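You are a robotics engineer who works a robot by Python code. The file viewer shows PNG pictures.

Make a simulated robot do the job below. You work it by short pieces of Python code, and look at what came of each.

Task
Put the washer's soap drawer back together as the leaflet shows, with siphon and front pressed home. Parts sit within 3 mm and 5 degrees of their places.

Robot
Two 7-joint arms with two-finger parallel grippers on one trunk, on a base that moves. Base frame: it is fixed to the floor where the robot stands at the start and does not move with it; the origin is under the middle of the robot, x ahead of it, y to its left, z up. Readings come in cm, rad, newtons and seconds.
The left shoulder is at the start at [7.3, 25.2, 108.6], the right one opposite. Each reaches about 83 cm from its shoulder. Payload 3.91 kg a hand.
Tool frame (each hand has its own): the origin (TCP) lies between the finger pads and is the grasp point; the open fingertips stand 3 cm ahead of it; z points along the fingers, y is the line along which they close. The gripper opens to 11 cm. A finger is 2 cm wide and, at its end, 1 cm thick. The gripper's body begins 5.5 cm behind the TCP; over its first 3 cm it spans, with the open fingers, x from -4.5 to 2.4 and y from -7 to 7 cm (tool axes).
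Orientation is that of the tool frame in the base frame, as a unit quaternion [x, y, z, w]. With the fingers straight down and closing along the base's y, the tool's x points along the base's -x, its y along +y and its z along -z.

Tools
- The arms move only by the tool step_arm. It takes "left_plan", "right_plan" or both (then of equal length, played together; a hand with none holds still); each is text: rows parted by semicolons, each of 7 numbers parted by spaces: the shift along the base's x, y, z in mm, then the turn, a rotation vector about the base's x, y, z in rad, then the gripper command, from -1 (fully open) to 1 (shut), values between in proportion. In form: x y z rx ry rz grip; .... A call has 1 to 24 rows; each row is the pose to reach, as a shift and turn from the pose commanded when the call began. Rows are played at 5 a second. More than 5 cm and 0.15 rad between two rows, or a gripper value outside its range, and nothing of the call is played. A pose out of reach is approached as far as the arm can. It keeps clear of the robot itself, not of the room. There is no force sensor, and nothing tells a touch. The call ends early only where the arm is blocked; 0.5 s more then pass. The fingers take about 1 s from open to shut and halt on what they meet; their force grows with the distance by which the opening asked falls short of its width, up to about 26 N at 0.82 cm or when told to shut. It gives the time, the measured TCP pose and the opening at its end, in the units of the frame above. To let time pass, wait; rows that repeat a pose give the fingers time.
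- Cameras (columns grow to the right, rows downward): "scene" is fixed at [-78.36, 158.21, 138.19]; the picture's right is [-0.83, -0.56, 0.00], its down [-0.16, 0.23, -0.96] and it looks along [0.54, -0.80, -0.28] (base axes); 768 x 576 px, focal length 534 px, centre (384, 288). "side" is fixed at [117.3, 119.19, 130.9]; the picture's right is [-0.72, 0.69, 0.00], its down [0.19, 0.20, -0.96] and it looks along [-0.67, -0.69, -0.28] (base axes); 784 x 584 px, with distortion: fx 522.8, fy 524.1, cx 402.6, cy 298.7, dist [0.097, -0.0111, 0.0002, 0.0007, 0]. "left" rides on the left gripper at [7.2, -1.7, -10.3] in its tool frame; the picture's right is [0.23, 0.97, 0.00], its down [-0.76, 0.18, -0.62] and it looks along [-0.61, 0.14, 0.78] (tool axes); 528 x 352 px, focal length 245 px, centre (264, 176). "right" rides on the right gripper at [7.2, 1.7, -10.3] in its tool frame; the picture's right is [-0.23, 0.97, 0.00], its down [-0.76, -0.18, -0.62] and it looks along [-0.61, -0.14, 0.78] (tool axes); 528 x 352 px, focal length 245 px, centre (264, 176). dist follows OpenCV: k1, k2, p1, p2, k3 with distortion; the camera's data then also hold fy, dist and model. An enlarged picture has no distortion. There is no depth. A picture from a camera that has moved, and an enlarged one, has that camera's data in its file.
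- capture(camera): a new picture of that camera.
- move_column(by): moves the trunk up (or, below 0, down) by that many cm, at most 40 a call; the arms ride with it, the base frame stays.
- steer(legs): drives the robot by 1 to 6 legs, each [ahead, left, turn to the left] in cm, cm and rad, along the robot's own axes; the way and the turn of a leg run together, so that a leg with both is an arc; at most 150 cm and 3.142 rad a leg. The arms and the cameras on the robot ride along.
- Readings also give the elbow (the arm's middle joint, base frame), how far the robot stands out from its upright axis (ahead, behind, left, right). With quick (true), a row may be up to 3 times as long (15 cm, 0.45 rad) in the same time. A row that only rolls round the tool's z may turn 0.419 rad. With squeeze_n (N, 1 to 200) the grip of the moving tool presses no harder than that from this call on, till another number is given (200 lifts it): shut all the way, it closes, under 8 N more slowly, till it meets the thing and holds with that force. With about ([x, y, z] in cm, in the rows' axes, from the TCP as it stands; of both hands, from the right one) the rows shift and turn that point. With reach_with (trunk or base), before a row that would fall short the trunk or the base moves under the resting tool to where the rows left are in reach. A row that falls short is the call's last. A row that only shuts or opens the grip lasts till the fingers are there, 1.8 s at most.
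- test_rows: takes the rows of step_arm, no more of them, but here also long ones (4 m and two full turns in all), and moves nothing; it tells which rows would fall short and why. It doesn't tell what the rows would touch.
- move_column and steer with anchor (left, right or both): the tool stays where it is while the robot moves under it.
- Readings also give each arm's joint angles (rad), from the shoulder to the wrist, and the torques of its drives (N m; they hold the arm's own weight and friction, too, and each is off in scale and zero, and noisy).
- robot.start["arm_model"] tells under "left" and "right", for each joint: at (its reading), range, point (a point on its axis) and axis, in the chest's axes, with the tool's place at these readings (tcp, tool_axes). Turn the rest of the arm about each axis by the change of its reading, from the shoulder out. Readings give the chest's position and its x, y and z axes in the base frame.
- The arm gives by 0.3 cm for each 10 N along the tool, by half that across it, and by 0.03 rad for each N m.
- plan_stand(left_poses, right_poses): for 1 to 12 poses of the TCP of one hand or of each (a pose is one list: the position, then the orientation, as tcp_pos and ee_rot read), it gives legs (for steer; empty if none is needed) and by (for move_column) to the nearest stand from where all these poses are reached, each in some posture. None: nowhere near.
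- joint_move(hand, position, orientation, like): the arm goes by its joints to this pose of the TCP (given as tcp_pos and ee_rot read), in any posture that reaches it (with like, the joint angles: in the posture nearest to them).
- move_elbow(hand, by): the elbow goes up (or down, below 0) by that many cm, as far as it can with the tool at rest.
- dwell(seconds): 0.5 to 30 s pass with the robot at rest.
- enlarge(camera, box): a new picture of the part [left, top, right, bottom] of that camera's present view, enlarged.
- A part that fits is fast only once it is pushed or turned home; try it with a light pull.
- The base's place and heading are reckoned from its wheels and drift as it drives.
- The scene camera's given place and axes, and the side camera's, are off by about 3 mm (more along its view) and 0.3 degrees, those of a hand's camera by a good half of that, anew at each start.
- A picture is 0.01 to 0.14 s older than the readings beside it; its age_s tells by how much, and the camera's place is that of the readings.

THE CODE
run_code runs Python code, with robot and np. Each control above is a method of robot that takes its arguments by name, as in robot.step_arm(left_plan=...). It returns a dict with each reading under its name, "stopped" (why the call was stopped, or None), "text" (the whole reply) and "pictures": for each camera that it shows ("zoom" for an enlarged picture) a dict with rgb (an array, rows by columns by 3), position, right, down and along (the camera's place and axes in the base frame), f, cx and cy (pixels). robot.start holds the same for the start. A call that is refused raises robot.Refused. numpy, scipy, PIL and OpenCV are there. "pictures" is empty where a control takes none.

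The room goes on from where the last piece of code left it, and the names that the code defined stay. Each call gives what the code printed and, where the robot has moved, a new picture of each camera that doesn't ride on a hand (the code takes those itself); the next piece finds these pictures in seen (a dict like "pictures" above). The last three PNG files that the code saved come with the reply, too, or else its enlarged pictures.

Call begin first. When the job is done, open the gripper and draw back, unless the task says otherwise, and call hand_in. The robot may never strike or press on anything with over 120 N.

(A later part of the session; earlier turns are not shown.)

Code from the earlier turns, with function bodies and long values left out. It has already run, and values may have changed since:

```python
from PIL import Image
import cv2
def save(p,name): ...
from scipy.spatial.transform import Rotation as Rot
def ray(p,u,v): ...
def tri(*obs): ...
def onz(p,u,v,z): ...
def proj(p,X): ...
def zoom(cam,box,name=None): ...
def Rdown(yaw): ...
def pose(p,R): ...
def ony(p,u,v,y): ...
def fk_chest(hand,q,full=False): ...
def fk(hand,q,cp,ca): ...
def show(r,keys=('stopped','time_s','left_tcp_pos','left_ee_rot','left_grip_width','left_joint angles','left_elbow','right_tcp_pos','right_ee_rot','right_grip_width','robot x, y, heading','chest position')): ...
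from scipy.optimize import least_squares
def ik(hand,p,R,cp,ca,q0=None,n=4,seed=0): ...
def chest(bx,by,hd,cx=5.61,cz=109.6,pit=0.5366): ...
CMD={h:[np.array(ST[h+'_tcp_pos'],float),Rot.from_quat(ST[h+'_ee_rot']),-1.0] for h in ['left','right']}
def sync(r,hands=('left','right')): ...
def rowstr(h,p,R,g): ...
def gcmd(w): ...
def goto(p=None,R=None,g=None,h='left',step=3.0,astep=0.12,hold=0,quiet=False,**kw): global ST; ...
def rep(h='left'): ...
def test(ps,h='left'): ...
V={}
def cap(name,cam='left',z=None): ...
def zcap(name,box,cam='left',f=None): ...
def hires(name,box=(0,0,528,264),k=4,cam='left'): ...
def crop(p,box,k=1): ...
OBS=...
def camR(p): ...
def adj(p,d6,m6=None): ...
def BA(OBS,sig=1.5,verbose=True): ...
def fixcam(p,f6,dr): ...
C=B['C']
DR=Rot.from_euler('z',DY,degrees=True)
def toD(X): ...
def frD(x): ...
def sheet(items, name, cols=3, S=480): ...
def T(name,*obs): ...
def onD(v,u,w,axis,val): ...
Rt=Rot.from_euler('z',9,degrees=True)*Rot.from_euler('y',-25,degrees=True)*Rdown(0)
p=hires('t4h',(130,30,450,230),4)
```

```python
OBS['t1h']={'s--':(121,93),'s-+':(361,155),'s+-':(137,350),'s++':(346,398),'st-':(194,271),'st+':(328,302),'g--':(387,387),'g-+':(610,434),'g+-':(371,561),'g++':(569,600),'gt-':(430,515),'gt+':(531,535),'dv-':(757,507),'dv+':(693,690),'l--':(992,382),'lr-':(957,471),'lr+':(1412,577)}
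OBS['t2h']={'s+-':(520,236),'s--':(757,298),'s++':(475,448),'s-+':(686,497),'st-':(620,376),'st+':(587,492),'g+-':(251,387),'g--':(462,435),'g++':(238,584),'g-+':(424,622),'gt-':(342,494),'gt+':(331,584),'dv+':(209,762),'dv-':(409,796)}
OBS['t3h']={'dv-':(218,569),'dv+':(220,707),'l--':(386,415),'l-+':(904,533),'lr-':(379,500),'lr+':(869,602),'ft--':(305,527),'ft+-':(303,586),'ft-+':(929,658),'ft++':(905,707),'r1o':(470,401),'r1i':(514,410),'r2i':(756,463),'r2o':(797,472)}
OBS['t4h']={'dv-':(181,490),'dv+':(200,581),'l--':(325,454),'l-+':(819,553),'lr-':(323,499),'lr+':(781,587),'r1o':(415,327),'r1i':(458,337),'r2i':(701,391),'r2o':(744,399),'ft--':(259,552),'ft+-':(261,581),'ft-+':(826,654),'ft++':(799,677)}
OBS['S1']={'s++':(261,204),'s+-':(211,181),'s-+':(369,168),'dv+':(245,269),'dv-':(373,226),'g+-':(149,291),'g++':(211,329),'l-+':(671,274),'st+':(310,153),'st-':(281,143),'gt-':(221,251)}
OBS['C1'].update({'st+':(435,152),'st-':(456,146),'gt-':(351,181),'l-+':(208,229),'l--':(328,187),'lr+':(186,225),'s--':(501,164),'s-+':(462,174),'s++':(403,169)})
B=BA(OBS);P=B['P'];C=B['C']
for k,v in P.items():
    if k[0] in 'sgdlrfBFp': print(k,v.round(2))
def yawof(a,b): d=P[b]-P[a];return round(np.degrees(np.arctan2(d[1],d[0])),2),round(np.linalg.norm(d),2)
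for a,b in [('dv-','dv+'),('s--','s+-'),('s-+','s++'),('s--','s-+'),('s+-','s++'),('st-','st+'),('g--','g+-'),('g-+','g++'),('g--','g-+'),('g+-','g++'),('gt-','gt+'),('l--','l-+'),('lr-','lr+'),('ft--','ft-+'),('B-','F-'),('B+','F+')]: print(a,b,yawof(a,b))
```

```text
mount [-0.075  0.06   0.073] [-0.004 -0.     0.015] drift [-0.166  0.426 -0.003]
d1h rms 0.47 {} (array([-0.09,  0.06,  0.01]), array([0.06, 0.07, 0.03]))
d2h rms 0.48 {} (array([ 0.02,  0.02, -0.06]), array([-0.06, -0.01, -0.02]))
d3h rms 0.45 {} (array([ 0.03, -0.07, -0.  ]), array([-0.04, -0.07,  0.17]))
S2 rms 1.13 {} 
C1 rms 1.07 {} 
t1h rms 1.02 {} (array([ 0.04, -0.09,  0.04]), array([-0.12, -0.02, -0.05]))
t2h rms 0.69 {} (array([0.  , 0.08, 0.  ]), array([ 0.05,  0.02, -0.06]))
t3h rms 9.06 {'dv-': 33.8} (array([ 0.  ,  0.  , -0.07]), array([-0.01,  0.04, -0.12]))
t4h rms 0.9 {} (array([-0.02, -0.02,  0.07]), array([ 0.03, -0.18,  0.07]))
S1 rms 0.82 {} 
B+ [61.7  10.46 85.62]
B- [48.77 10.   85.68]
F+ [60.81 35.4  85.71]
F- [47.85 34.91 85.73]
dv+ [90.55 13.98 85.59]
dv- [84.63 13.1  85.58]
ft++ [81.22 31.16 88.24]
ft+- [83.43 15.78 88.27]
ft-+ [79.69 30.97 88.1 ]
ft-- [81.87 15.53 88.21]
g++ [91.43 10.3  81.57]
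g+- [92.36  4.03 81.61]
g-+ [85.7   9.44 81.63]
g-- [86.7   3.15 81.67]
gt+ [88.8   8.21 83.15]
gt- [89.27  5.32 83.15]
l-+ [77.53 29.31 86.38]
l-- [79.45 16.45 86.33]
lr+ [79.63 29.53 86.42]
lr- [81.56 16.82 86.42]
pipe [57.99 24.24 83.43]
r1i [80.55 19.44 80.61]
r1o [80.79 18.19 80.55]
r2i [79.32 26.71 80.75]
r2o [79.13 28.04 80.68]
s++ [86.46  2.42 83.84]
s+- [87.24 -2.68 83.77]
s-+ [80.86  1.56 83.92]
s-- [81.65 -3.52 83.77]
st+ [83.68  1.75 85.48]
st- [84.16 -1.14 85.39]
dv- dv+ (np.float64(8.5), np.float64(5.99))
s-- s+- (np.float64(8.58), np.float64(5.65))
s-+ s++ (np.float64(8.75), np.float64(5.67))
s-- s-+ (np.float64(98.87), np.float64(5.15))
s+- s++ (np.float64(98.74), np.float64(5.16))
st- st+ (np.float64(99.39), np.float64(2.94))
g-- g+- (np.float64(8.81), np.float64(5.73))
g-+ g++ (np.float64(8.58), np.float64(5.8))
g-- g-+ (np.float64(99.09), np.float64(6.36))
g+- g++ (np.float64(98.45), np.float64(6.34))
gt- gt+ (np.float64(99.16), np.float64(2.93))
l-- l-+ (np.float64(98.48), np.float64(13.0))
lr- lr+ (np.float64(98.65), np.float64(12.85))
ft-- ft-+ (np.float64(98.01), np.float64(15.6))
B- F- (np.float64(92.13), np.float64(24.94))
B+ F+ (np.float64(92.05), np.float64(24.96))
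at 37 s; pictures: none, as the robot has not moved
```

```python
del OBS['t3h']['dv-']
B=BA(OBS);P=B['P'];C=B['C']
DO=(P['B+']+P['B-']+P['F+']+P['F-'])/4;DY=2.08;DR=Rot.from_euler('z',DY,degrees=True);print(DO,toD(P['pipe']))
def toolcam(p,m=None):
    q=adj(p,np.zeros(6),B['m'] if m is None else m);Ri=p['rot'].inv()
    q['position']=Ri.apply(q['position']-p['tcp'])
    for k in('right','down','along'): q[k]=Ri.apply(q[k])
    return q
for v in ['d1h','d3h','t1h','t3h']:
    q=toolcam(V[v]);print(q['position'],q['along'],q['right'])
def onax(p,u,w,axis,val):
    o,d=ray(p,u,w);return o+d*(val-o[axis])/d[axis]
for u,w,y in [(241,400,-5.5),(242,527,-5.5),(990,562,5.5),(934,661,5.5)]:
    print(onax(q,u,w,1,y),onax(q,u,w,2,3))
print((P['dv-']+P['dv+'])/2,yawof('dv-','dv+'))
goto([76,17,98],Rdown(8.65),quiet=True)
dvc=(P['dv-']+P['dv+'])/2
goto([dvc[0],dvc[1],94],Rdown(8.65),g=gcmd(3.0),hold=3)
p=cap('x');save(crop(p,(0,0,528,352),2),'a.png')
```

```text
mount [-0.075  0.071  0.073] [ 0.005  0.005 -0.003] drift [-0.194  0.428 -0.003]
d1h rms 0.47 {} (array([-0.1 ,  0.06,  0.01]), array([0.06, 0.07, 0.02]))
d2h rms 0.48 {} (array([ 0.02,  0.02, -0.07]), array([-0.06, -0.  , -0.02]))
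d3h rms 0.45 {} (array([ 0.04, -0.06, -0.  ]), array([-0.04, -0.07,  0.16]))
S2 rms 1.13 {} 
C1 rms 1.07 {} 
t1h rms 0.88 {} (array([ 0.04, -0.09,  0.03]), array([-0.11,  0.  , -0.08]))
t2h rms 0.66 {} (array([-0.  ,  0.08,  0.  ]), array([ 0.04,  0.02, -0.05]))
t3h rms 0.67 {} (array([ 0.01,  0.  , -0.06]), array([-0.04,  0.  , -0.04]))
t4h rms 0.86 {} (array([-0.02, -0.02,  0.07]), array([ 0.04, -0.17,  0.05]))
S1 rms 0.83 {} 
[54.781 22.696 85.691] [ 3.262  1.425 -2.254]
[  7.063  -1.85  -10.462] [-0.607  0.139  0.782] [0.227 0.974 0.003]
[  7.251  -1.728 -10.463] [-0.608  0.14   0.782] [0.227 0.974 0.002]
[  7.13   -1.686 -10.325] [-0.607  0.141  0.782] [0.229 0.973 0.002]
[  7.22   -1.645 -10.534] [-0.609  0.14   0.781] [ 0.224  0.975 -0.   ]
[ 1.073 -5.5    2.549] [ 0.861 -5.633  3.   ]
[-0.92  -5.5    2.538] [-1.207 -5.636  3.   ]
[1.17 5.5  2.24] [0.81  5.925 3.   ]
[-0.771  5.5    2.318] [-1.195  5.879  3.   ]
[87.571 13.54  85.59 ] (np.float64(8.59), np.float64(6.03))
left t 40.1 pos [87.55, 13.68, 94.06] err [-0.02  0.14  0.06] roterr deg [-0.25  0.21  0.18] w 2.96 q [ 2.05  0.53 -1.38  0.81 -1.71  1.68 -2.72] elb [57.29, 18.75, 109.99] chest [25.29, -20.51, 111.62]
at 40 s; pictures: scene, side, a.png
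```

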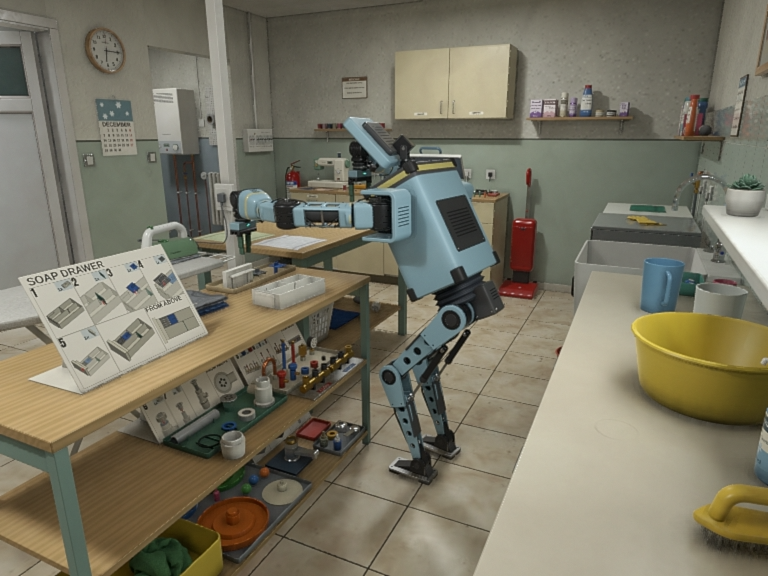

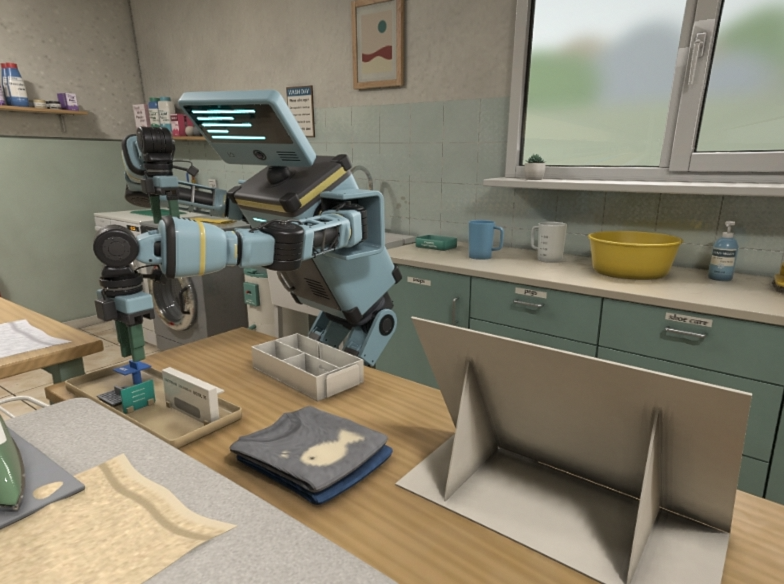

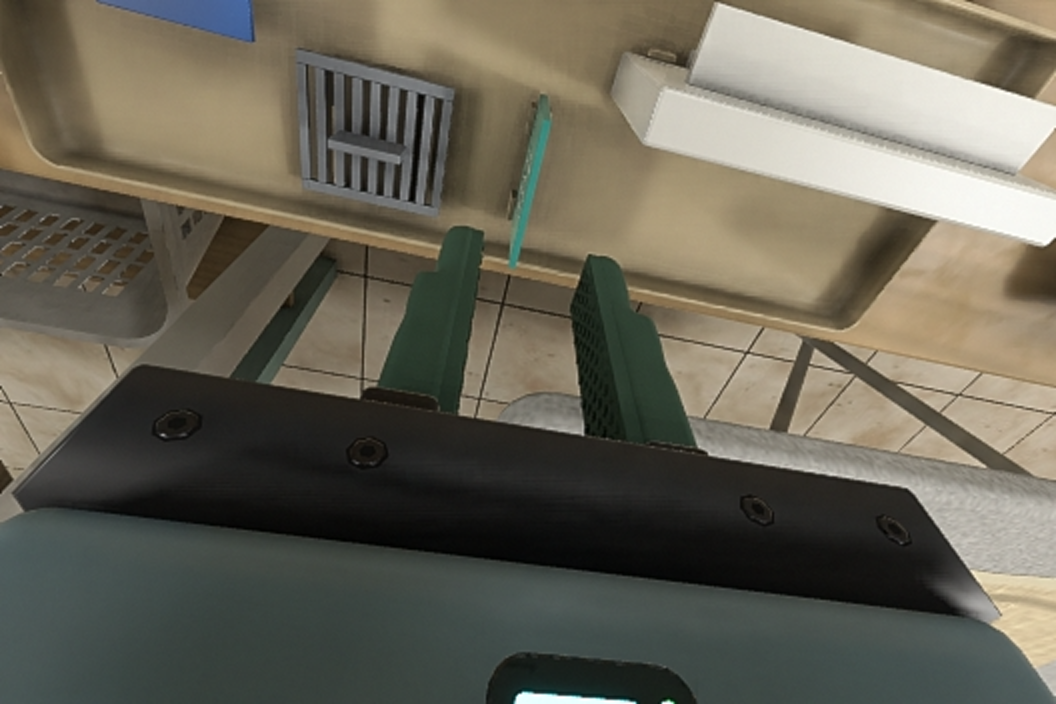

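```python
for i in range(3):
    ST=robot.dwell(seconds=0.5);p=cap('x');q=toolcam(p,np.zeros(6));print(ST['left_tcp_pos'],ST['left_ee_rot'],p['position'],q['position'],q['along'],q['right'])
p=hires('g1h',(200,30,350,230),4);save(p,'a.png')
z=zcap('sz',[85,320,215,417],cam='side',f='b.png')
```

```text
[87.55, 13.69, 94.06] [-0.077, 0.997, -0.002, -0.002] [ 80.7   10.81 104.45] [  7.256  -1.832 -10.352] [-0.606  0.142  0.783] [ 0.225  0.974 -0.003]
[87.54, 13.69, 94.06] [-0.076, 0.997, -0.001, -0.003] [ 80.7   10.82 104.45] [  7.26   -1.816 -10.343] [-0.607  0.142  0.782] [ 0.227  0.974 -0.   ]
[87.54, 13.69, 94.06] [-0.076, 0.997, -0.001, -0.003] [ 80.7   10.82 104.46] [  7.26   -1.816 -10.353] [-0.607  0.142  0.782] [ 0.227  0.974 -0.   ]
at 42 s; pictures: scene, side, a.png, b.png
```

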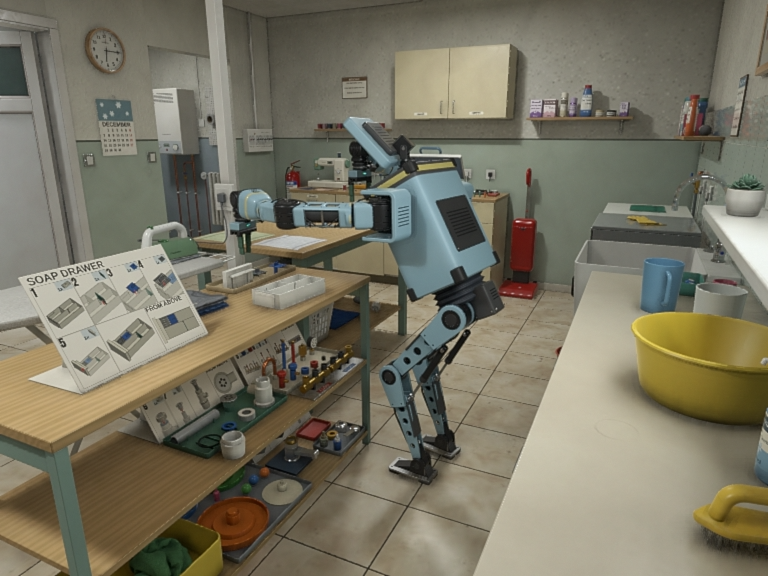

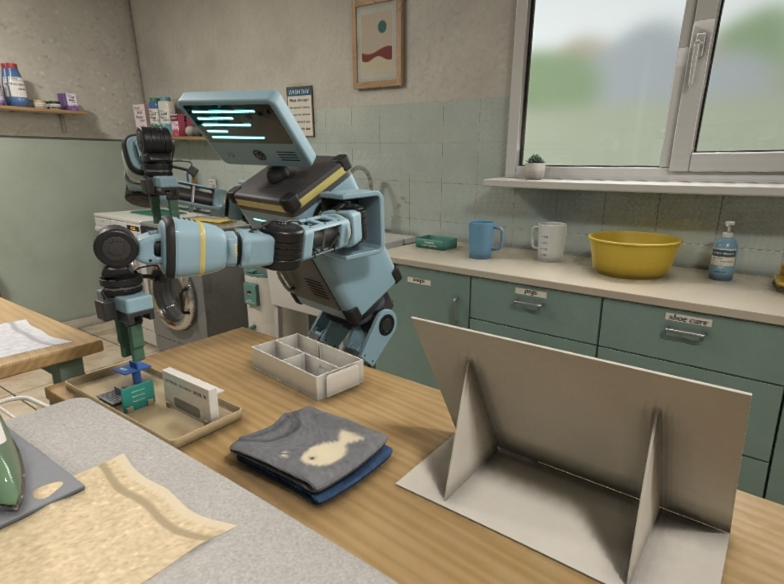

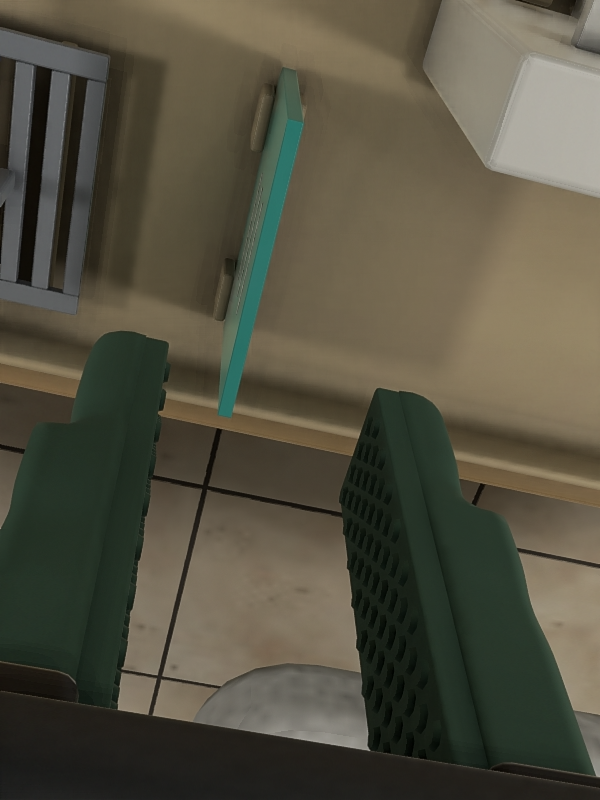

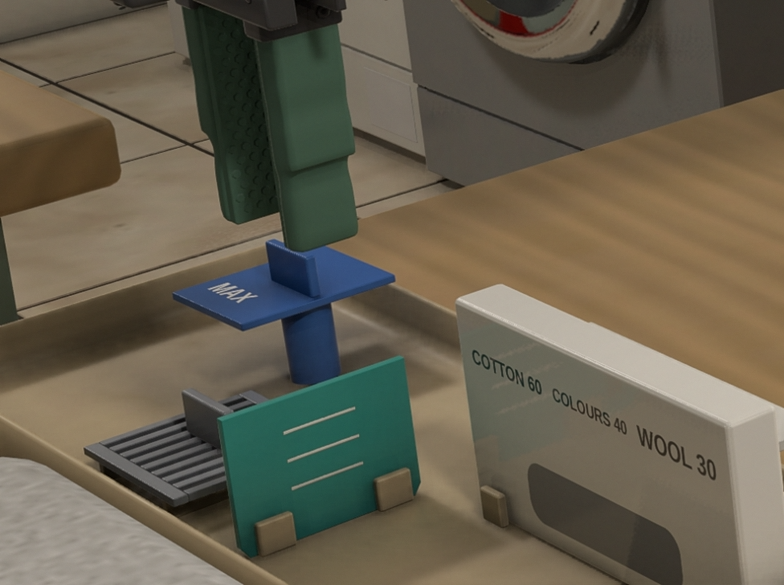

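```python
CP={'d1h':([53,21,97],Rdown(0)),'d2h':([56,16,98],Rdown(90)),'d3h':([58,24,98],Rdown(179)),'t1h':([82,8,98],Rdown(9)),'t2h':([86,-1,97],Rdown(99)),'t3h':([76,21,98],Rdown(9)),'t4h':([69,19,93],Rt)}
ps=[];rs=[]
for v,(p0,R0) in CP.items():
    c=C[v];ps.append(R0.inv().apply(c['position']-p0));rs.append(R0.inv()*Rot.from_matrix(camR(c)))
TCp=np.mean(ps,0);TCR=Rot.concatenate(rs).mean()
for v,a,b in zip(CP,ps,rs): print(v,CP[v][1].apply(a-TCp),np.degrees(CP[v][1].apply((b*TCR.inv()).as_rotvec())))
print(TCp,TCR.as_matrix().T)
def tcam(p,tp=np.zeros(3),tR=Rot.identity()):
    q=dict(p);q['position']=tR.apply(TCp)+tp;q['right'],q['down'],q['along']=(tR*TCR).as_matrix().T;return q
a=tcam(V['d1h']);dy=(11.02-2.96)/2
print('R +x',tri((a,990,562),(tcam(V['g1h'],np.array([0,dy,0])),377,389)))
print('R -x',tri((a,934,661),(tcam(V['g1h'],np.array([0,dy,0])),339,500)))
print('L +x',tri((a,241,400),(tcam(V['g1h'],np.array([0,-dy,0])),168,342)))
g=tcam(V['g1h'],*CMD['left'][:2])
print('divider seen',onz(g,295,121,85.59),onz(g,226,416,85.59),P['dv-'],P['dv+'])
```

```text
d1h [ 0.06   0.035 -0.094] [-0.043 -0.213 -0.003]
d2h [ 0.032 -0.026  0.09 ] [-0.01   0.068  0.019]
d3h [-0.025 -0.043 -0.047] [ 0.003 -0.186  0.222]
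t1h [-0.026  0.228  0.066] [-0.045  0.28  -0.255]
t2h [ 0.157 -0.032  0.023] [0.013 0.103 0.255]
t3h [-0.092 -0.017 -0.057] [-0.114 -0.14  -0.06 ]
t4h [ 0.082 -0.111  0.052] [ 0.108 -0.102 -0.154]
[  7.129  -1.744 -10.469] [[ 0.227  0.974  0.001]
 [-0.763  0.179 -0.621]
 [-0.605  0.141  0.784]]
R +x (array([1.041, 5.526, 2.581]), [0.01, 0.01])
R -x (array([-0.97 ,  5.54 ,  2.663]), [0.05, 0.05])
L +x (array([ 0.965, -5.647,  2.772]), [0.0, 0.0])
divider seen [84.596 13.006 85.59 ] [90.602 13.956 85.59 ] [84.59  13.089 85.576] [90.553 13.99  85.605]
at 42 s; pictures: none, as the robot has not moved
```

```python
goto([87.58,13.52,86.1],Rdown(8.65),step=1.5,hold=3)
p=hires('g2h',(200,50,350,230),4);save(p,'a.png')
g=tcam(p)
```

```text
left t 43.4 pos [87.46, 13.51, 85.97] err [-0.12 -0.01 -0.13] roterr deg [-0.14  0.33  0.07] w 2.96 q [ 1.93  0.52 -1.4   0.78 -1.73  1.55 -2.73] elb [57.06, 18.77, 106.39] chest [25.28, -20.5, 111.62]
at 43 s; pictures: scene, side, a.png
```

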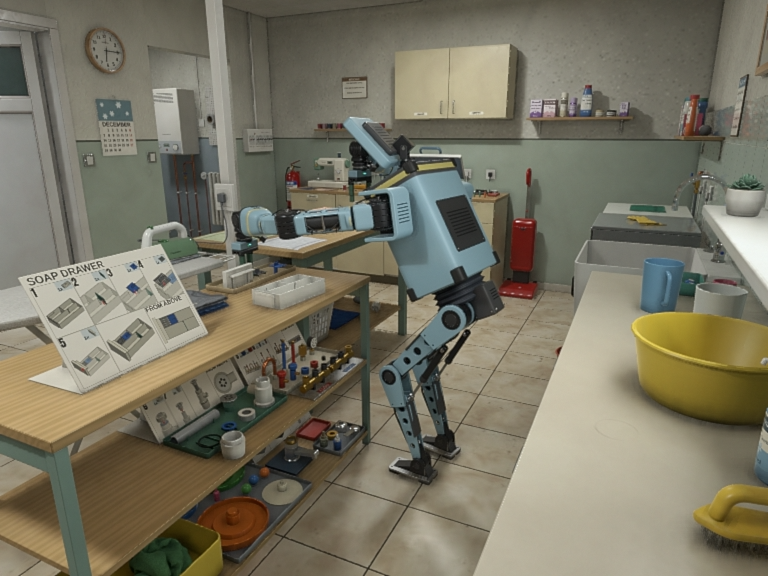

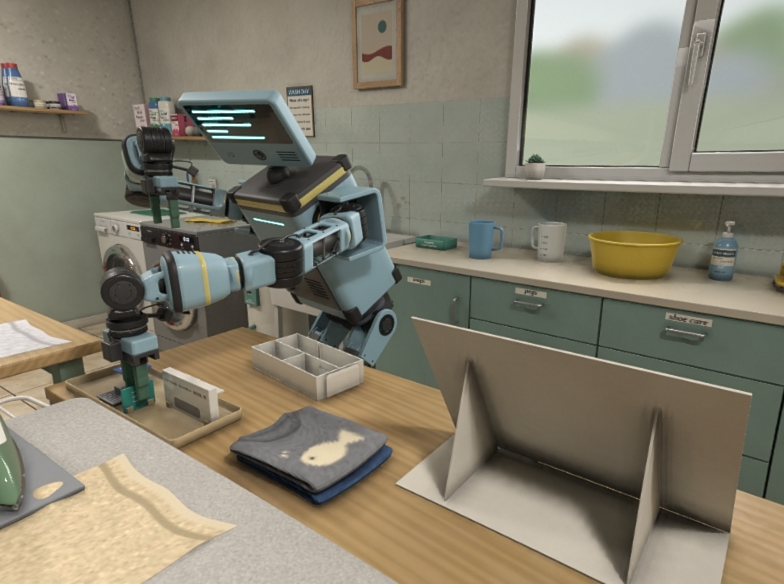

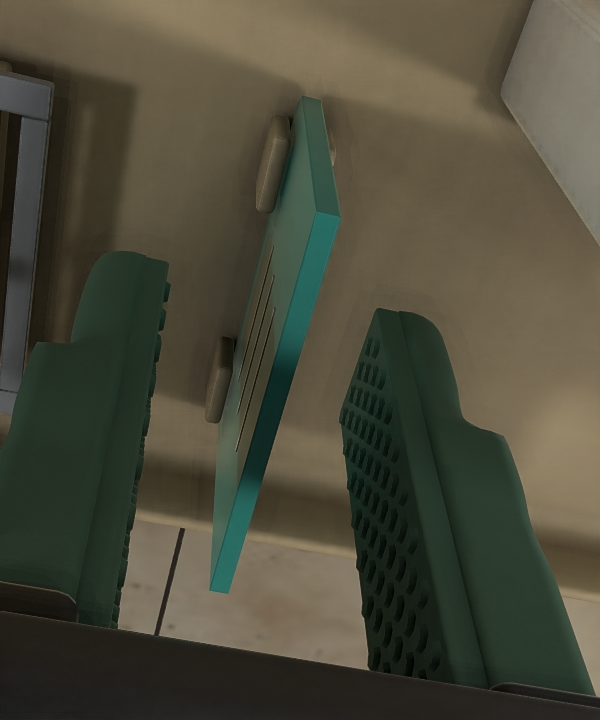

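```python
print(onax(g,328,214,2,0.45),onax(g,219,592,2,0.45))
a=onax(g,328,214,2,0.45);b=onax(g,219,592,2,0.45)
if abs(a[1]+b[1])/2<0.2:
    goto(g=1.0,hold=5,squeeze_n=200)
    goto(CMD['left'][0]+[0,0,2],step=0.5)
    goto(CMD['left'][0]+[0,0,9],step=1.5,hold=2)
    p=hires('g3h',(200,50,350,230),4);save(p,'a.png')
    z=zcap('sz',[75,320,205,417],cam='side',f='b.png')
```

```text
[3.049 0.054 0.45 ] [-3.096  0.055  0.45 ]
left t 45.2 pos [87.58, 13.42, 86.07] err [ 0.   -0.1  -0.03] roterr deg [-0.14  0.33  0.07] w 0.2 q [ 1.93  0.52 -1.4   0.78 -1.73  1.55 -2.73] elb [57.06, 18.77, 106.39] chest [25.27, -20.5, 111.62]
left t 46.4 pos [87.48, 13.48, 88.17] err [-0.1  -0.04  0.07] roterr deg [-0.13  0.22  0.18] w 0.2 q [ 1.96  0.52 -1.39  0.8  -1.72  1.58 -2.72] elb [57.05, 18.67, 107.47] chest [25.28, -20.5, 111.62]
left t 48.0 pos [87.47, 13.47, 97.1] err [-0.11 -0.05  0.  ] roterr deg [-0.14  0.33  0.07] w 0.2 q [ 2.1   0.52 -1.38  0.78 -1.7   1.73 -2.73] elb [57.29, 18.68, 111.87] chest [25.29, -20.5, 111.62]
at 48 s; pictures: scene, side, a.png, b.png
```

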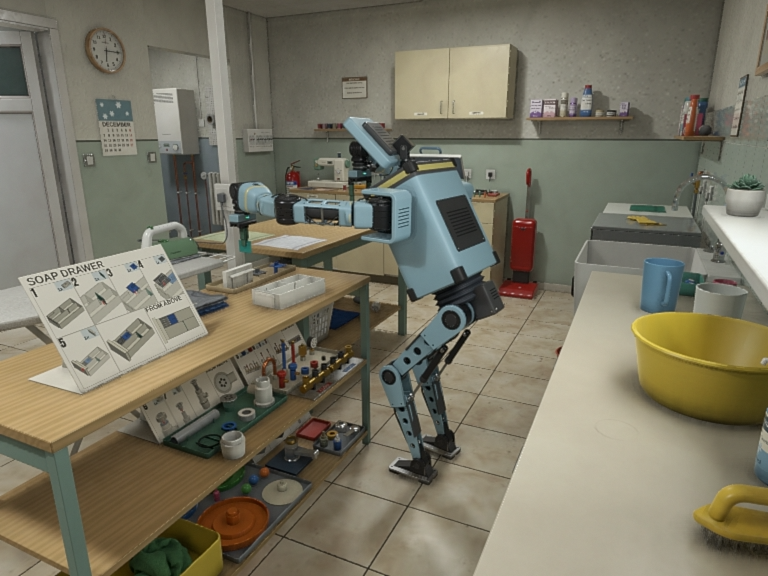

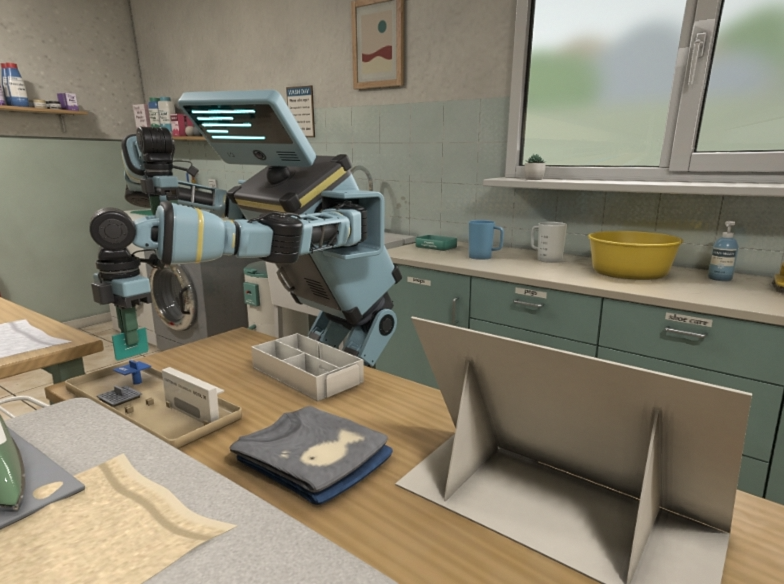

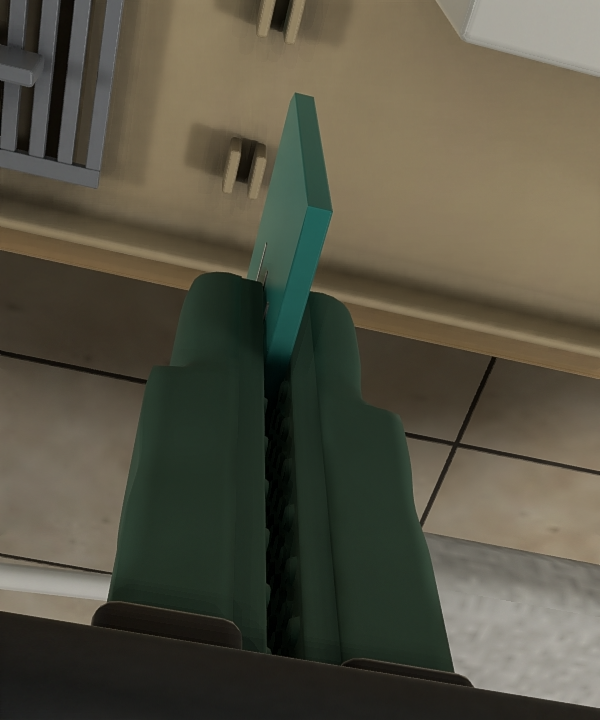

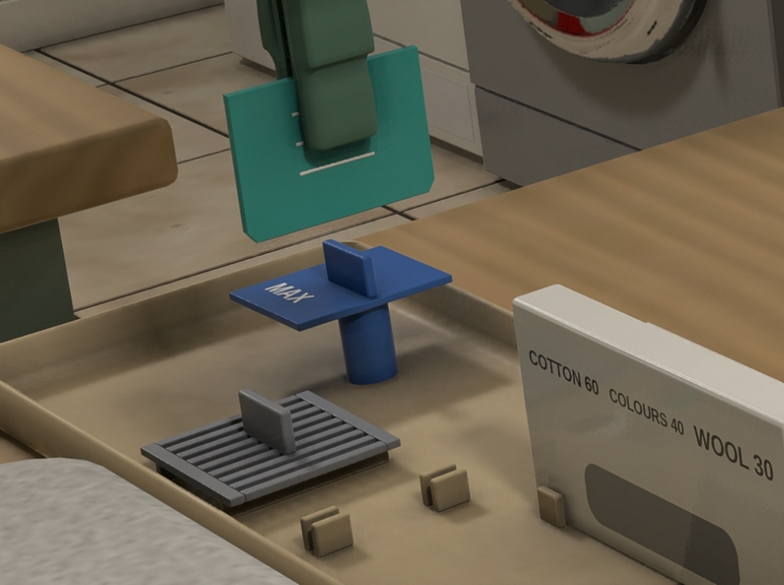

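```python
from scipy.ndimage import map_coordinates,gaussian_filter
def strip_edges():
    E=[]
    def ystrip(x0,x1,y0,y1):
        E.append(((x0,y0,0),(x0,y1,0),(1,0,0)));E.append(((x1,y0,0),(x1,y1,0),(-1,0,0)))
    def xstrip(y0,y1,x0,x1):
        E.append(((x0,y0,0),(x1,y0,0),(0,1,0)));E.append(((x0,y1,0),(x1,y1,0),(0,-1,0)))
    ystrip(-6.5,-6.2,-12,12);ystrip(0,0.3,-12,12);ystrip(6.2,6.5,-12,12)
    xstrip(-12.5,-12.2,-6,6);xstrip(12.2,12.5,-6,6);xstrip(-0.3,0,0.5,6)
    S=[];N=[];Tn=[]
    for a,b,n in E:
        a=np.array(a,float);b=np.array(b,float);L=np.linalg.norm(b-a)
        for t in np.linspace(0,1,int(L/0.25)): S.append(a+(b-a)*t);N.append(n);Tn.append((b-a)/L)
    return np.array(S),np.array(N,float),np.array(Tn)
ES,EN,ET=strip_edges()
def fitdrawer(p,tp,tR,mask=None,wins=(16,10,5,3),draw=None,prior=(0.3,0.004)):
    """true tool pose relative to the (nominal) drawer frame, expressed in base coordinates"""
    rgb=p['rgb'].astype(np.float32);G=gaussian_filter(rgb.mean(2),1.0);H,W=G.shape
    grey=(np.abs(rgb[...,1]-rgb[...,0])<14)&(np.abs(rgb[...,2]-rgb[...,0])<28)&(rgb.mean(2)>95)
    X=frD(ES);Xn=frD(ES+EN*0.1);Xt=frD(ES+ET*0.1)
    x=np.zeros(6)
    def cam(x): return tcam(p,tp+x[:3],Rot.from_rotvec(x[3:])*tR)
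    for w in wins:
        c=cam(x);u=proj(c,X);un=proj(c,Xn)-u;ut=proj(c,Xt)-u;ut/=np.linalg.norm(ut,axis=1)[:,None]
        n=np.stack([-ut[:,1],ut[:,0]],1);n*=np.sign((n*un).sum(1))[:,None]
        ok=(u[:,0]>w+4)&(u[:,0]<W-w-4)&(u[:,1]>w+4)&(u[:,1]<H-w-4)&((X-c['position'])@c['along']>1)
        s=np.arange(-w-1,w+1.01,0.5);prof=0
        for dt in(-2,0,2):
            pts=u[:,None,:]+n[:,None,:]*s[None,:,None]+ut[:,None,:]*dt-0.5
            prof=prof+map_coordinates(G,[pts[...,1],pts[...,0]],order=1,mode='nearest')/3
        gr=prof[:,2:]-prof[:,:-2];i=gr[:,1:-1].argmax(1)+1;k=np.arange(len(i))
        a,b,cc=gr[k,i-1],gr[k,i],gr[k,i+1];sub=np.clip(0.5*(a-cc)/(a-2*b+cc-1e-9),-1,1)
        off=s[1:-1][i]+sub*0.5;tg=u+n*off[:,None]
        ins=np.clip((tg+n*3).astype(int),0,[W-1,H-1]);outs=np.clip((tg-n*4).astype(int),0,[W-1,H-1])
        oc=rgb[outs[:,1],outs[:,0]]
        ok&=(b>3)&grey[ins[:,1],ins[:,0]]&~(oc[:,1]>oc[:,0]+12)&~(oc[:,2]>oc[:,0]+25)&(oc.mean(1)>40)
        if mask is not None: ok&=mask(ES,u)
        f=lambda x:np.r_[((proj(cam(x),X[ok])-tg[ok])*n[ok]).sum(1),x[:3]/prior[0],x[3:]/prior[1]]
        sol=least_squares(f,x,loss='cauchy',f_scale=max(0.7,w/6),x_scale=[.1,.1,.1,.005,.005,.005]);x=sol.x
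    res=sol.fun[:-6]
    if draw:
        im=p['rgb'].copy()
        for pt,rr in zip(tg[ok],res): cv2.circle(im,(int(pt[0]),int(pt[1])),1,(0,255,0) if abs(rr)<1 else (255,0,0),-1)
        Image.fromarray(im).save(draw)
    print('fit n',ok.sum(),'inl',(np.abs(res)<1).sum(),'med',np.median(np.abs(res)).round(2),'dpos',x[:3].round(3),'drot',np.degrees(x[3:]).round(2))
    return tp+x[:3],Rot.from_rotvec(x[3:])*tR
for v in ['d1h','d2h','d3h']: fitdrawer(V[v],np.array(CP[v][0],float),CP[v][1])
g=tcam(V['g3h']);print(onax(g,320,209,2,0.27),onax(g,304,95,0,3.15))
slot=frD([-3.1,-2.98,0]);print(slot)
Rp=Rdown(DY)
tgt=slot-Rp.apply([0.14,0,5.27])
goto([tgt[0],tgt[1],96],Rp,step=2.5)
goto(tgt+[0,0,0.8],Rp,step=1.5,hold=3)
p=hires('p1h',(60,0,460,230),4);tp,tR=fitdrawer(p,*CMD['left'][:2],draw='a.png')
print('divider bottom centre in drawer frame',toD(tp+tR.apply([0.14,0,5.27])))
```

```text
fit n 682 inl 620 med 0.45 dpos [ 0.082  0.026 -0.083] drot [-0.16 -0.3  -0.06]
fit n 646 inl 553 med 0.51 dpos [ 0.04  -0.056  0.034] drot [ 0.05  0.18 -0.07]
fit n 704 inl 684 med 0.43 dpos [ 0.043 -0.117 -0.056] drot [ 0.09 -0.15  0.18]
[ 3.152 -0.079  0.27 ] [ 3.15  -0.094  4.657]
[51.791 19.605 85.691]
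left t 51.5 pos [51.71, 19.65, 95.95] err [-0.22  0.04 -0.05] roterr deg [-0.23  0.22  0.33] w 0.2 q [ 1.95  1.66 -1.25  2.39 -1.43  1.68 -2.36] elb [27.29, 38.28, 110.99] chest [25.47, -20.52, 111.39]
left t 52.7 pos [51.85, 19.54, 91.78] err [-0.08 -0.07  0.02] roterr deg [-0.23  0.22 -0.25] w 0.2 q [ 1.85  1.66 -1.33  2.4  -1.55  1.56 -2.37] elb [27.48, 38.18, 110.74] chest [25.47, -20.51, 111.39]
fit n 584 inl 481 med 0.51 dpos [-0.011 -0.045 -0.1  ] drot [-0.09 -0.05 -0.15]
divider bottom centre in drawer frame [-3.108 -3.033  0.7  ]
at 53 s; pictures: scene, side, a.png
```

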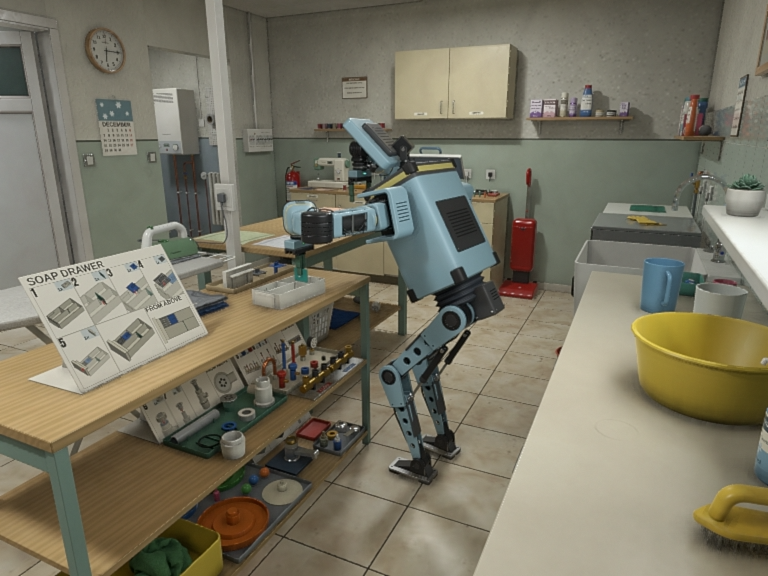

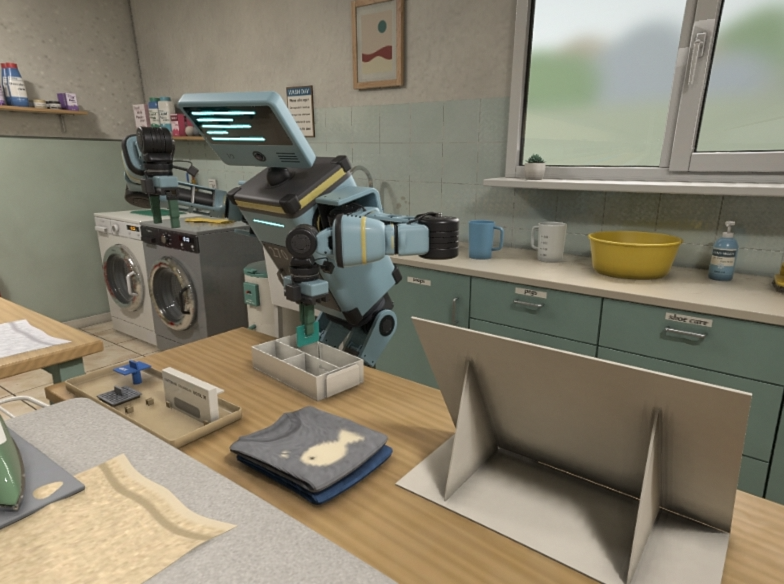

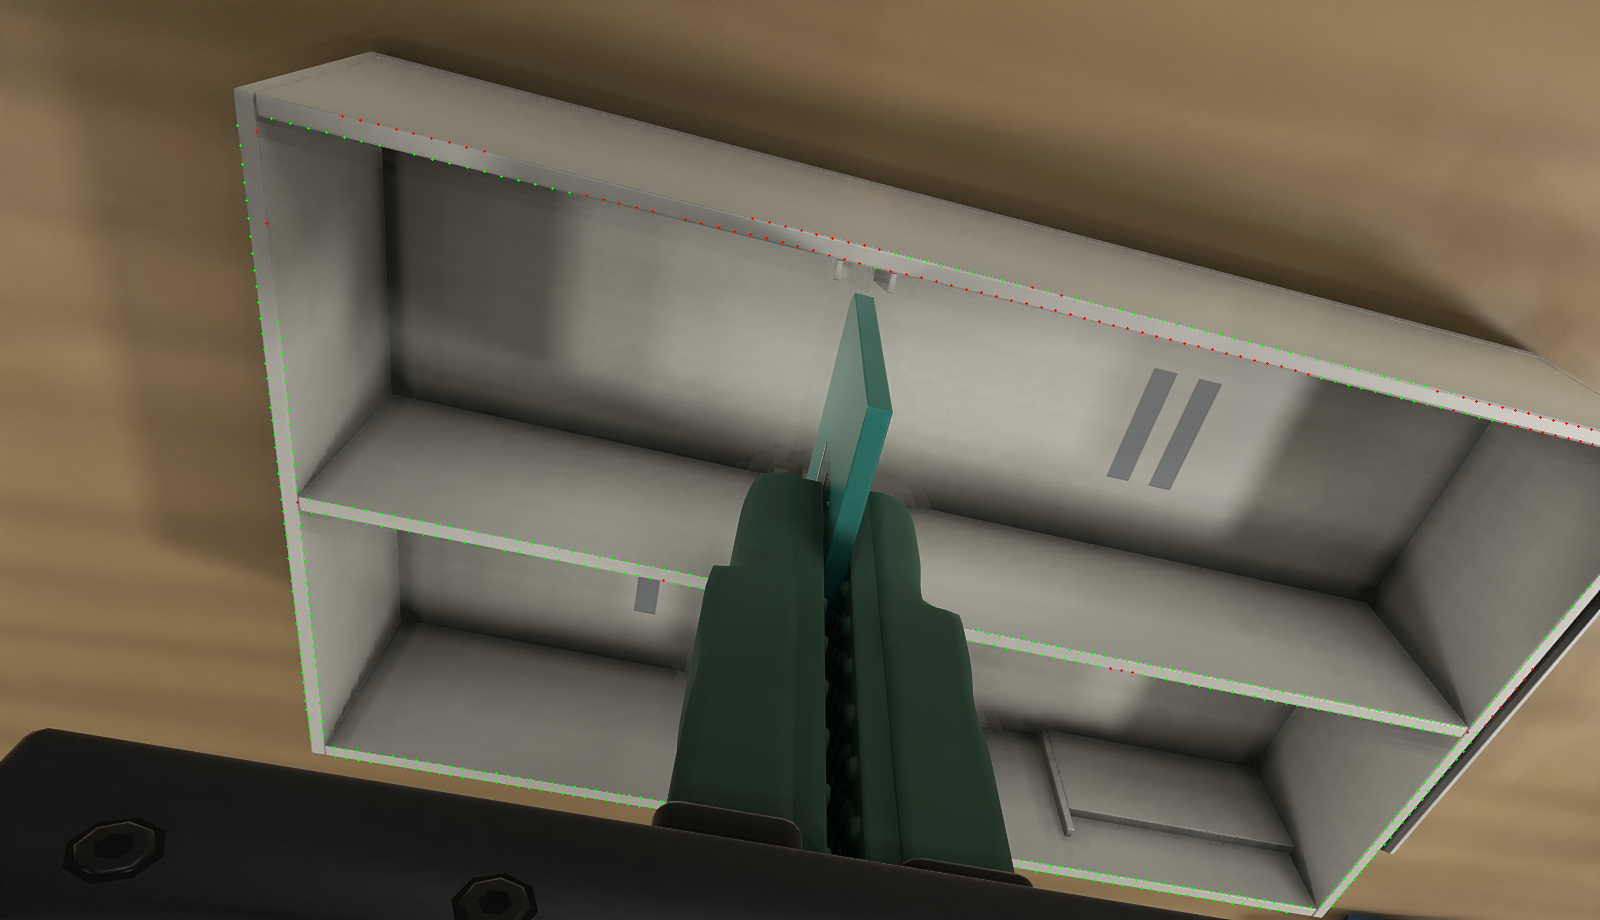

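```python
goto(CMD['left'][0]+[0,0.13,-0.4],hold=2)
p=hires('p2h',(130,30,400,200),4);tp,tR=fitdrawer(p,*CMD['left'][:2])
e=toD(tp+tR.apply([0.14,-0.085,5.27]));print(e)
goto(CMD['left'][0]+DR.apply([-3.1-e[0],-2.98-e[1],0])*0.7,quiet=True)
goto(CMD['left'][0]+[0,0,-1.4],step=0.25,hold=2)
p=hires('p2h',(60,0,460,230),4);tp,tR=fitdrawer(p,*CMD['left'][:2]);save(crop(p,(500,100,1200,700)),'a.png')
e=toD(tp+tR.apply([0.14,-0.085,5.27]));print(e)
z=zcap('sz',[240,300,375,400],cam='side',f='b.png')
```

```text
left t 53.4 pos [51.9, 19.82, 91.34] err [-0.03  0.08 -0.02] roterr deg [-0.23  0.22 -0.25] w 0.2 q [ 1.84  1.66 -1.34  2.39 -1.56  1.55 -2.38] elb [27.24, 38.35, 110.97] chest [25.47, -20.51, 111.39]
fit n 302 inl 241 med 0.52 dpos [ 0.062  0.009 -0.091] drot [ 0.01  0.01 -0.07]
[-3.034 -2.928  0.309]
left t 55.8 pos [51.9, 19.83, 89.94] err [ 0.01  0.13 -0.02] roterr deg [-0.23  0.22 -0.25] w 0.2 q [ 1.81  1.66 -1.36  2.4  -1.59  1.51 -2.37] elb [27.55, 37.92, 110.75] chest [25.47, -20.51, 111.39]
fit n 425 inl 325 med 0.58 dpos [-0.091 -0.077 -0.028] drot [-0.07 -0.1  -0.31]
[-3.227 -3.051 -1.028]
at 56 s; pictures: scene, side, a.png, b.png
```

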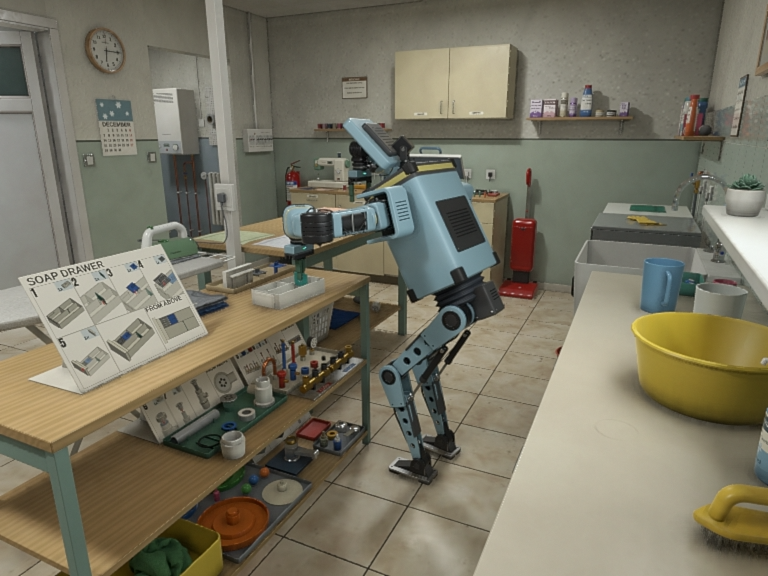

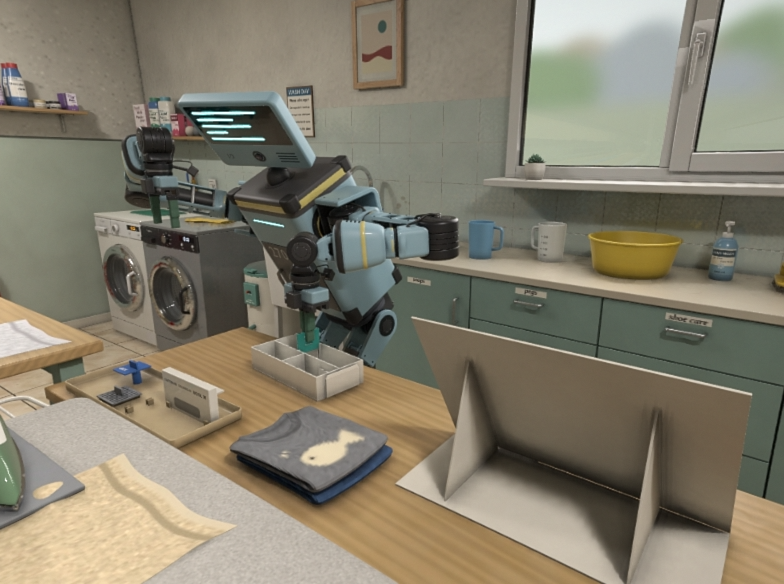

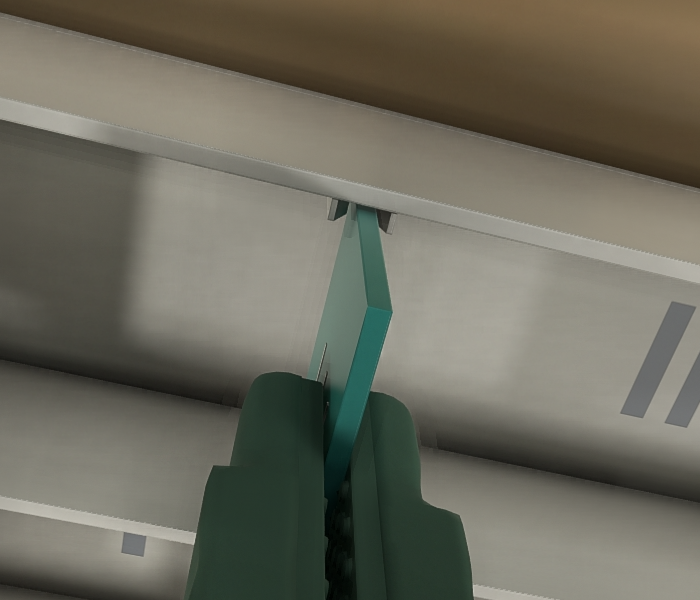

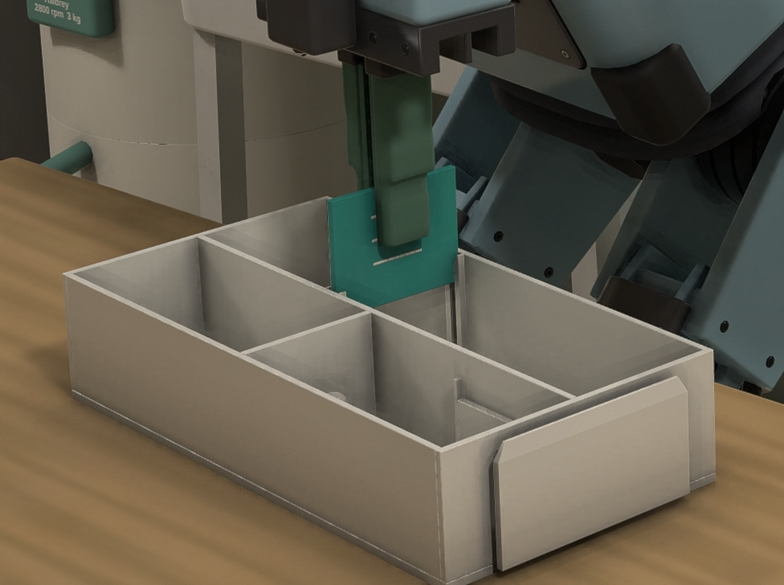

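```python
goto(CMD['left'][0]+[0.04,0,-3.7],step=0.3,hold=2)
p=hires('p2h',(60,0,460,230),4);tp,tR=fitdrawer(p,*CMD['left'][:2]);save(crop(p,(500,100,1200,700)),'a.png')
e=toD(tp+tR.apply([0.14,-0.085,5.27]));print(e)
z=zcap('sz',[240,315,375,415],cam='side',f='b.png')
```

```text
left t 58.9 pos [51.84, 19.68, 86.3] err [-0.09 -0.02  0.04] roterr deg [-0.23  0.22 -0.25] w 0.2 q [ 1.74  1.65 -1.42  2.38 -1.7   1.42 -2.36] elb [27.83, 38.06, 110.45] chest [25.47, -20.51, 111.39]
fit n 297 inl 203 med 0.49 dpos [-0.088 -0.099  0.056] drot [-0.08 -0.   -0.26]
[-3.193 -3.076 -4.644]
at 59 s; pictures: scene, side, a.png, b.png
```

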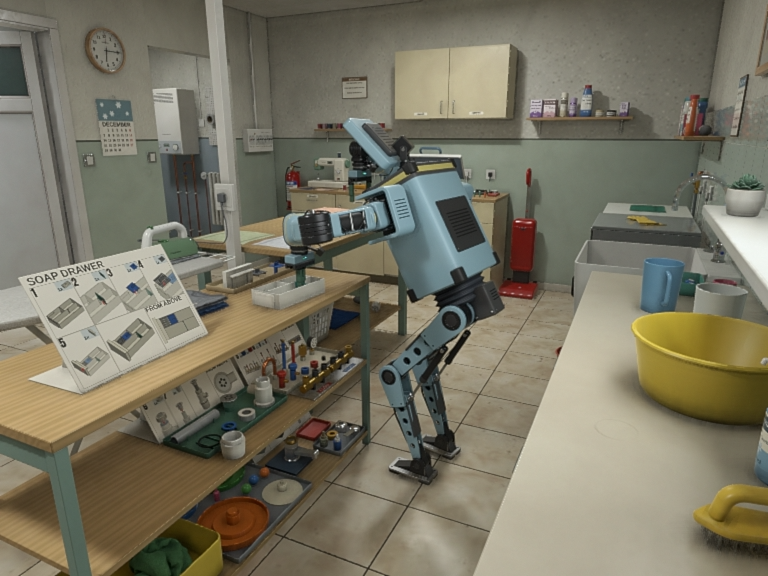

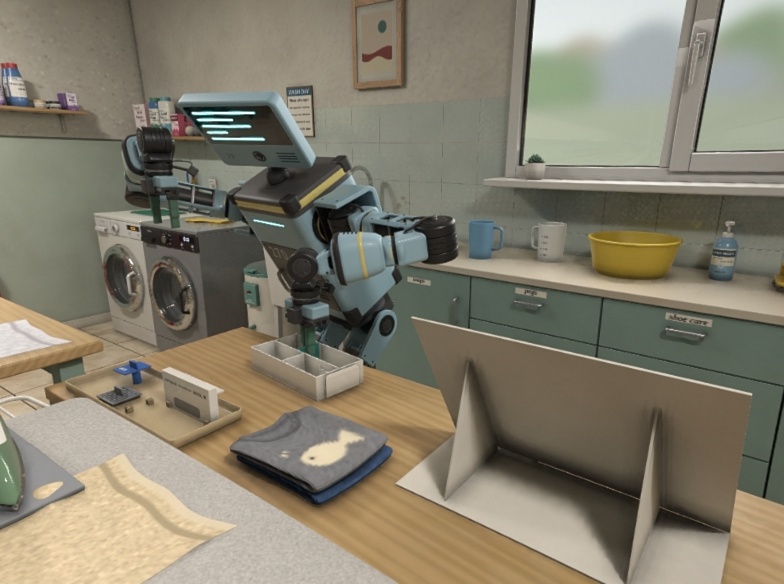

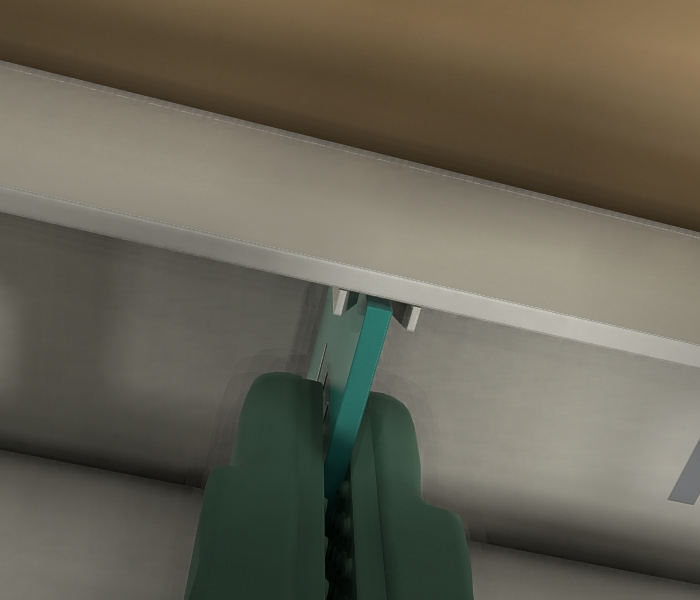

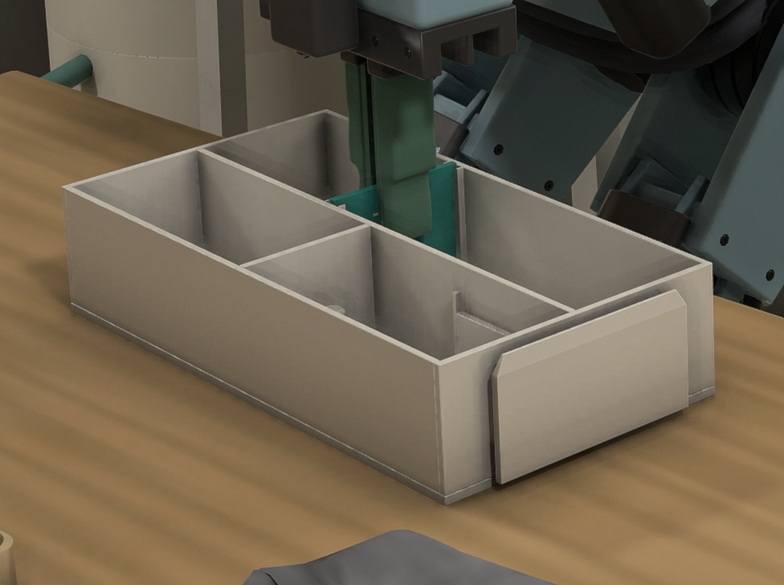

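```python
goto(CMD['left'][0]+[0,0,-0.25],step=0.15,hold=2)
z=zcap('sz',[240,315,375,415],cam='side',f='b.png')
goto(g=gcmd(2.0),hold=4)
goto(CMD['left'][0]+[0,0,8],step=1.0)
goto([55,21,97],Rdown(20),g=-1,hold=4)
p=hires('d4h',(60,0,480,230),4);tp,tR=fitdrawer(p,*CMD['left'][:2]);save(p,'a.png')
z=zcap('sz2',[240,315,375,415],cam='side',f='c.png')
```

```text
left t 59.8 pos [51.91, 19.74, 86.14] err [-0.02  0.04  0.13] roterr deg [-0.24  0.34 -0.25] w 0.2 q [ 1.73  1.64 -1.42  2.38 -1.7   1.41 -2.36] elb [27.83, 38.06, 110.45] chest [25.47, -20.52, 111.39]
left t 61.2 pos [51.88, 19.73, 85.98] err [-0.05  0.03 -0.03] roterr deg [-0.24  0.34 -0.25] w 1.99 q [ 1.73  1.64 -1.43  2.38 -1.7   1.41 -2.36] elb [27.83, 38.06, 110.45] chest [25.47, -20.51, 111.39]
left t 63.2 pos [51.79, 19.66, 94.02] err [-0.14 -0.04  0.01] roterr deg [-0.12  0.34 -0.25] w 1.99 q [ 1.84  1.66 -1.23  2.4  -1.48  1.62 -2.37] elb [27.07, 38.02, 111.39] chest [25.47, -20.51, 111.39]
left t 64.7 pos [54.79, 20.99, 97.1] err [-0.21 -0.01  0.1 ] roterr deg [-0.27  0.19  0.04] w 10.98 q [ 1.87  1.58 -1.15  2.26 -1.43  1.72 -2.1 ] elb [29.51, 38.18, 110.98] chest [25.47, -20.51, 111.39]
fit n 613 inl 575 med 0.44 dpos [-0.254 -0.054  0.099] drot [-0.27 -0.12 -0.1 ]
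at 65 s; pictures: scene, side, b.png, a.png, c.png
```

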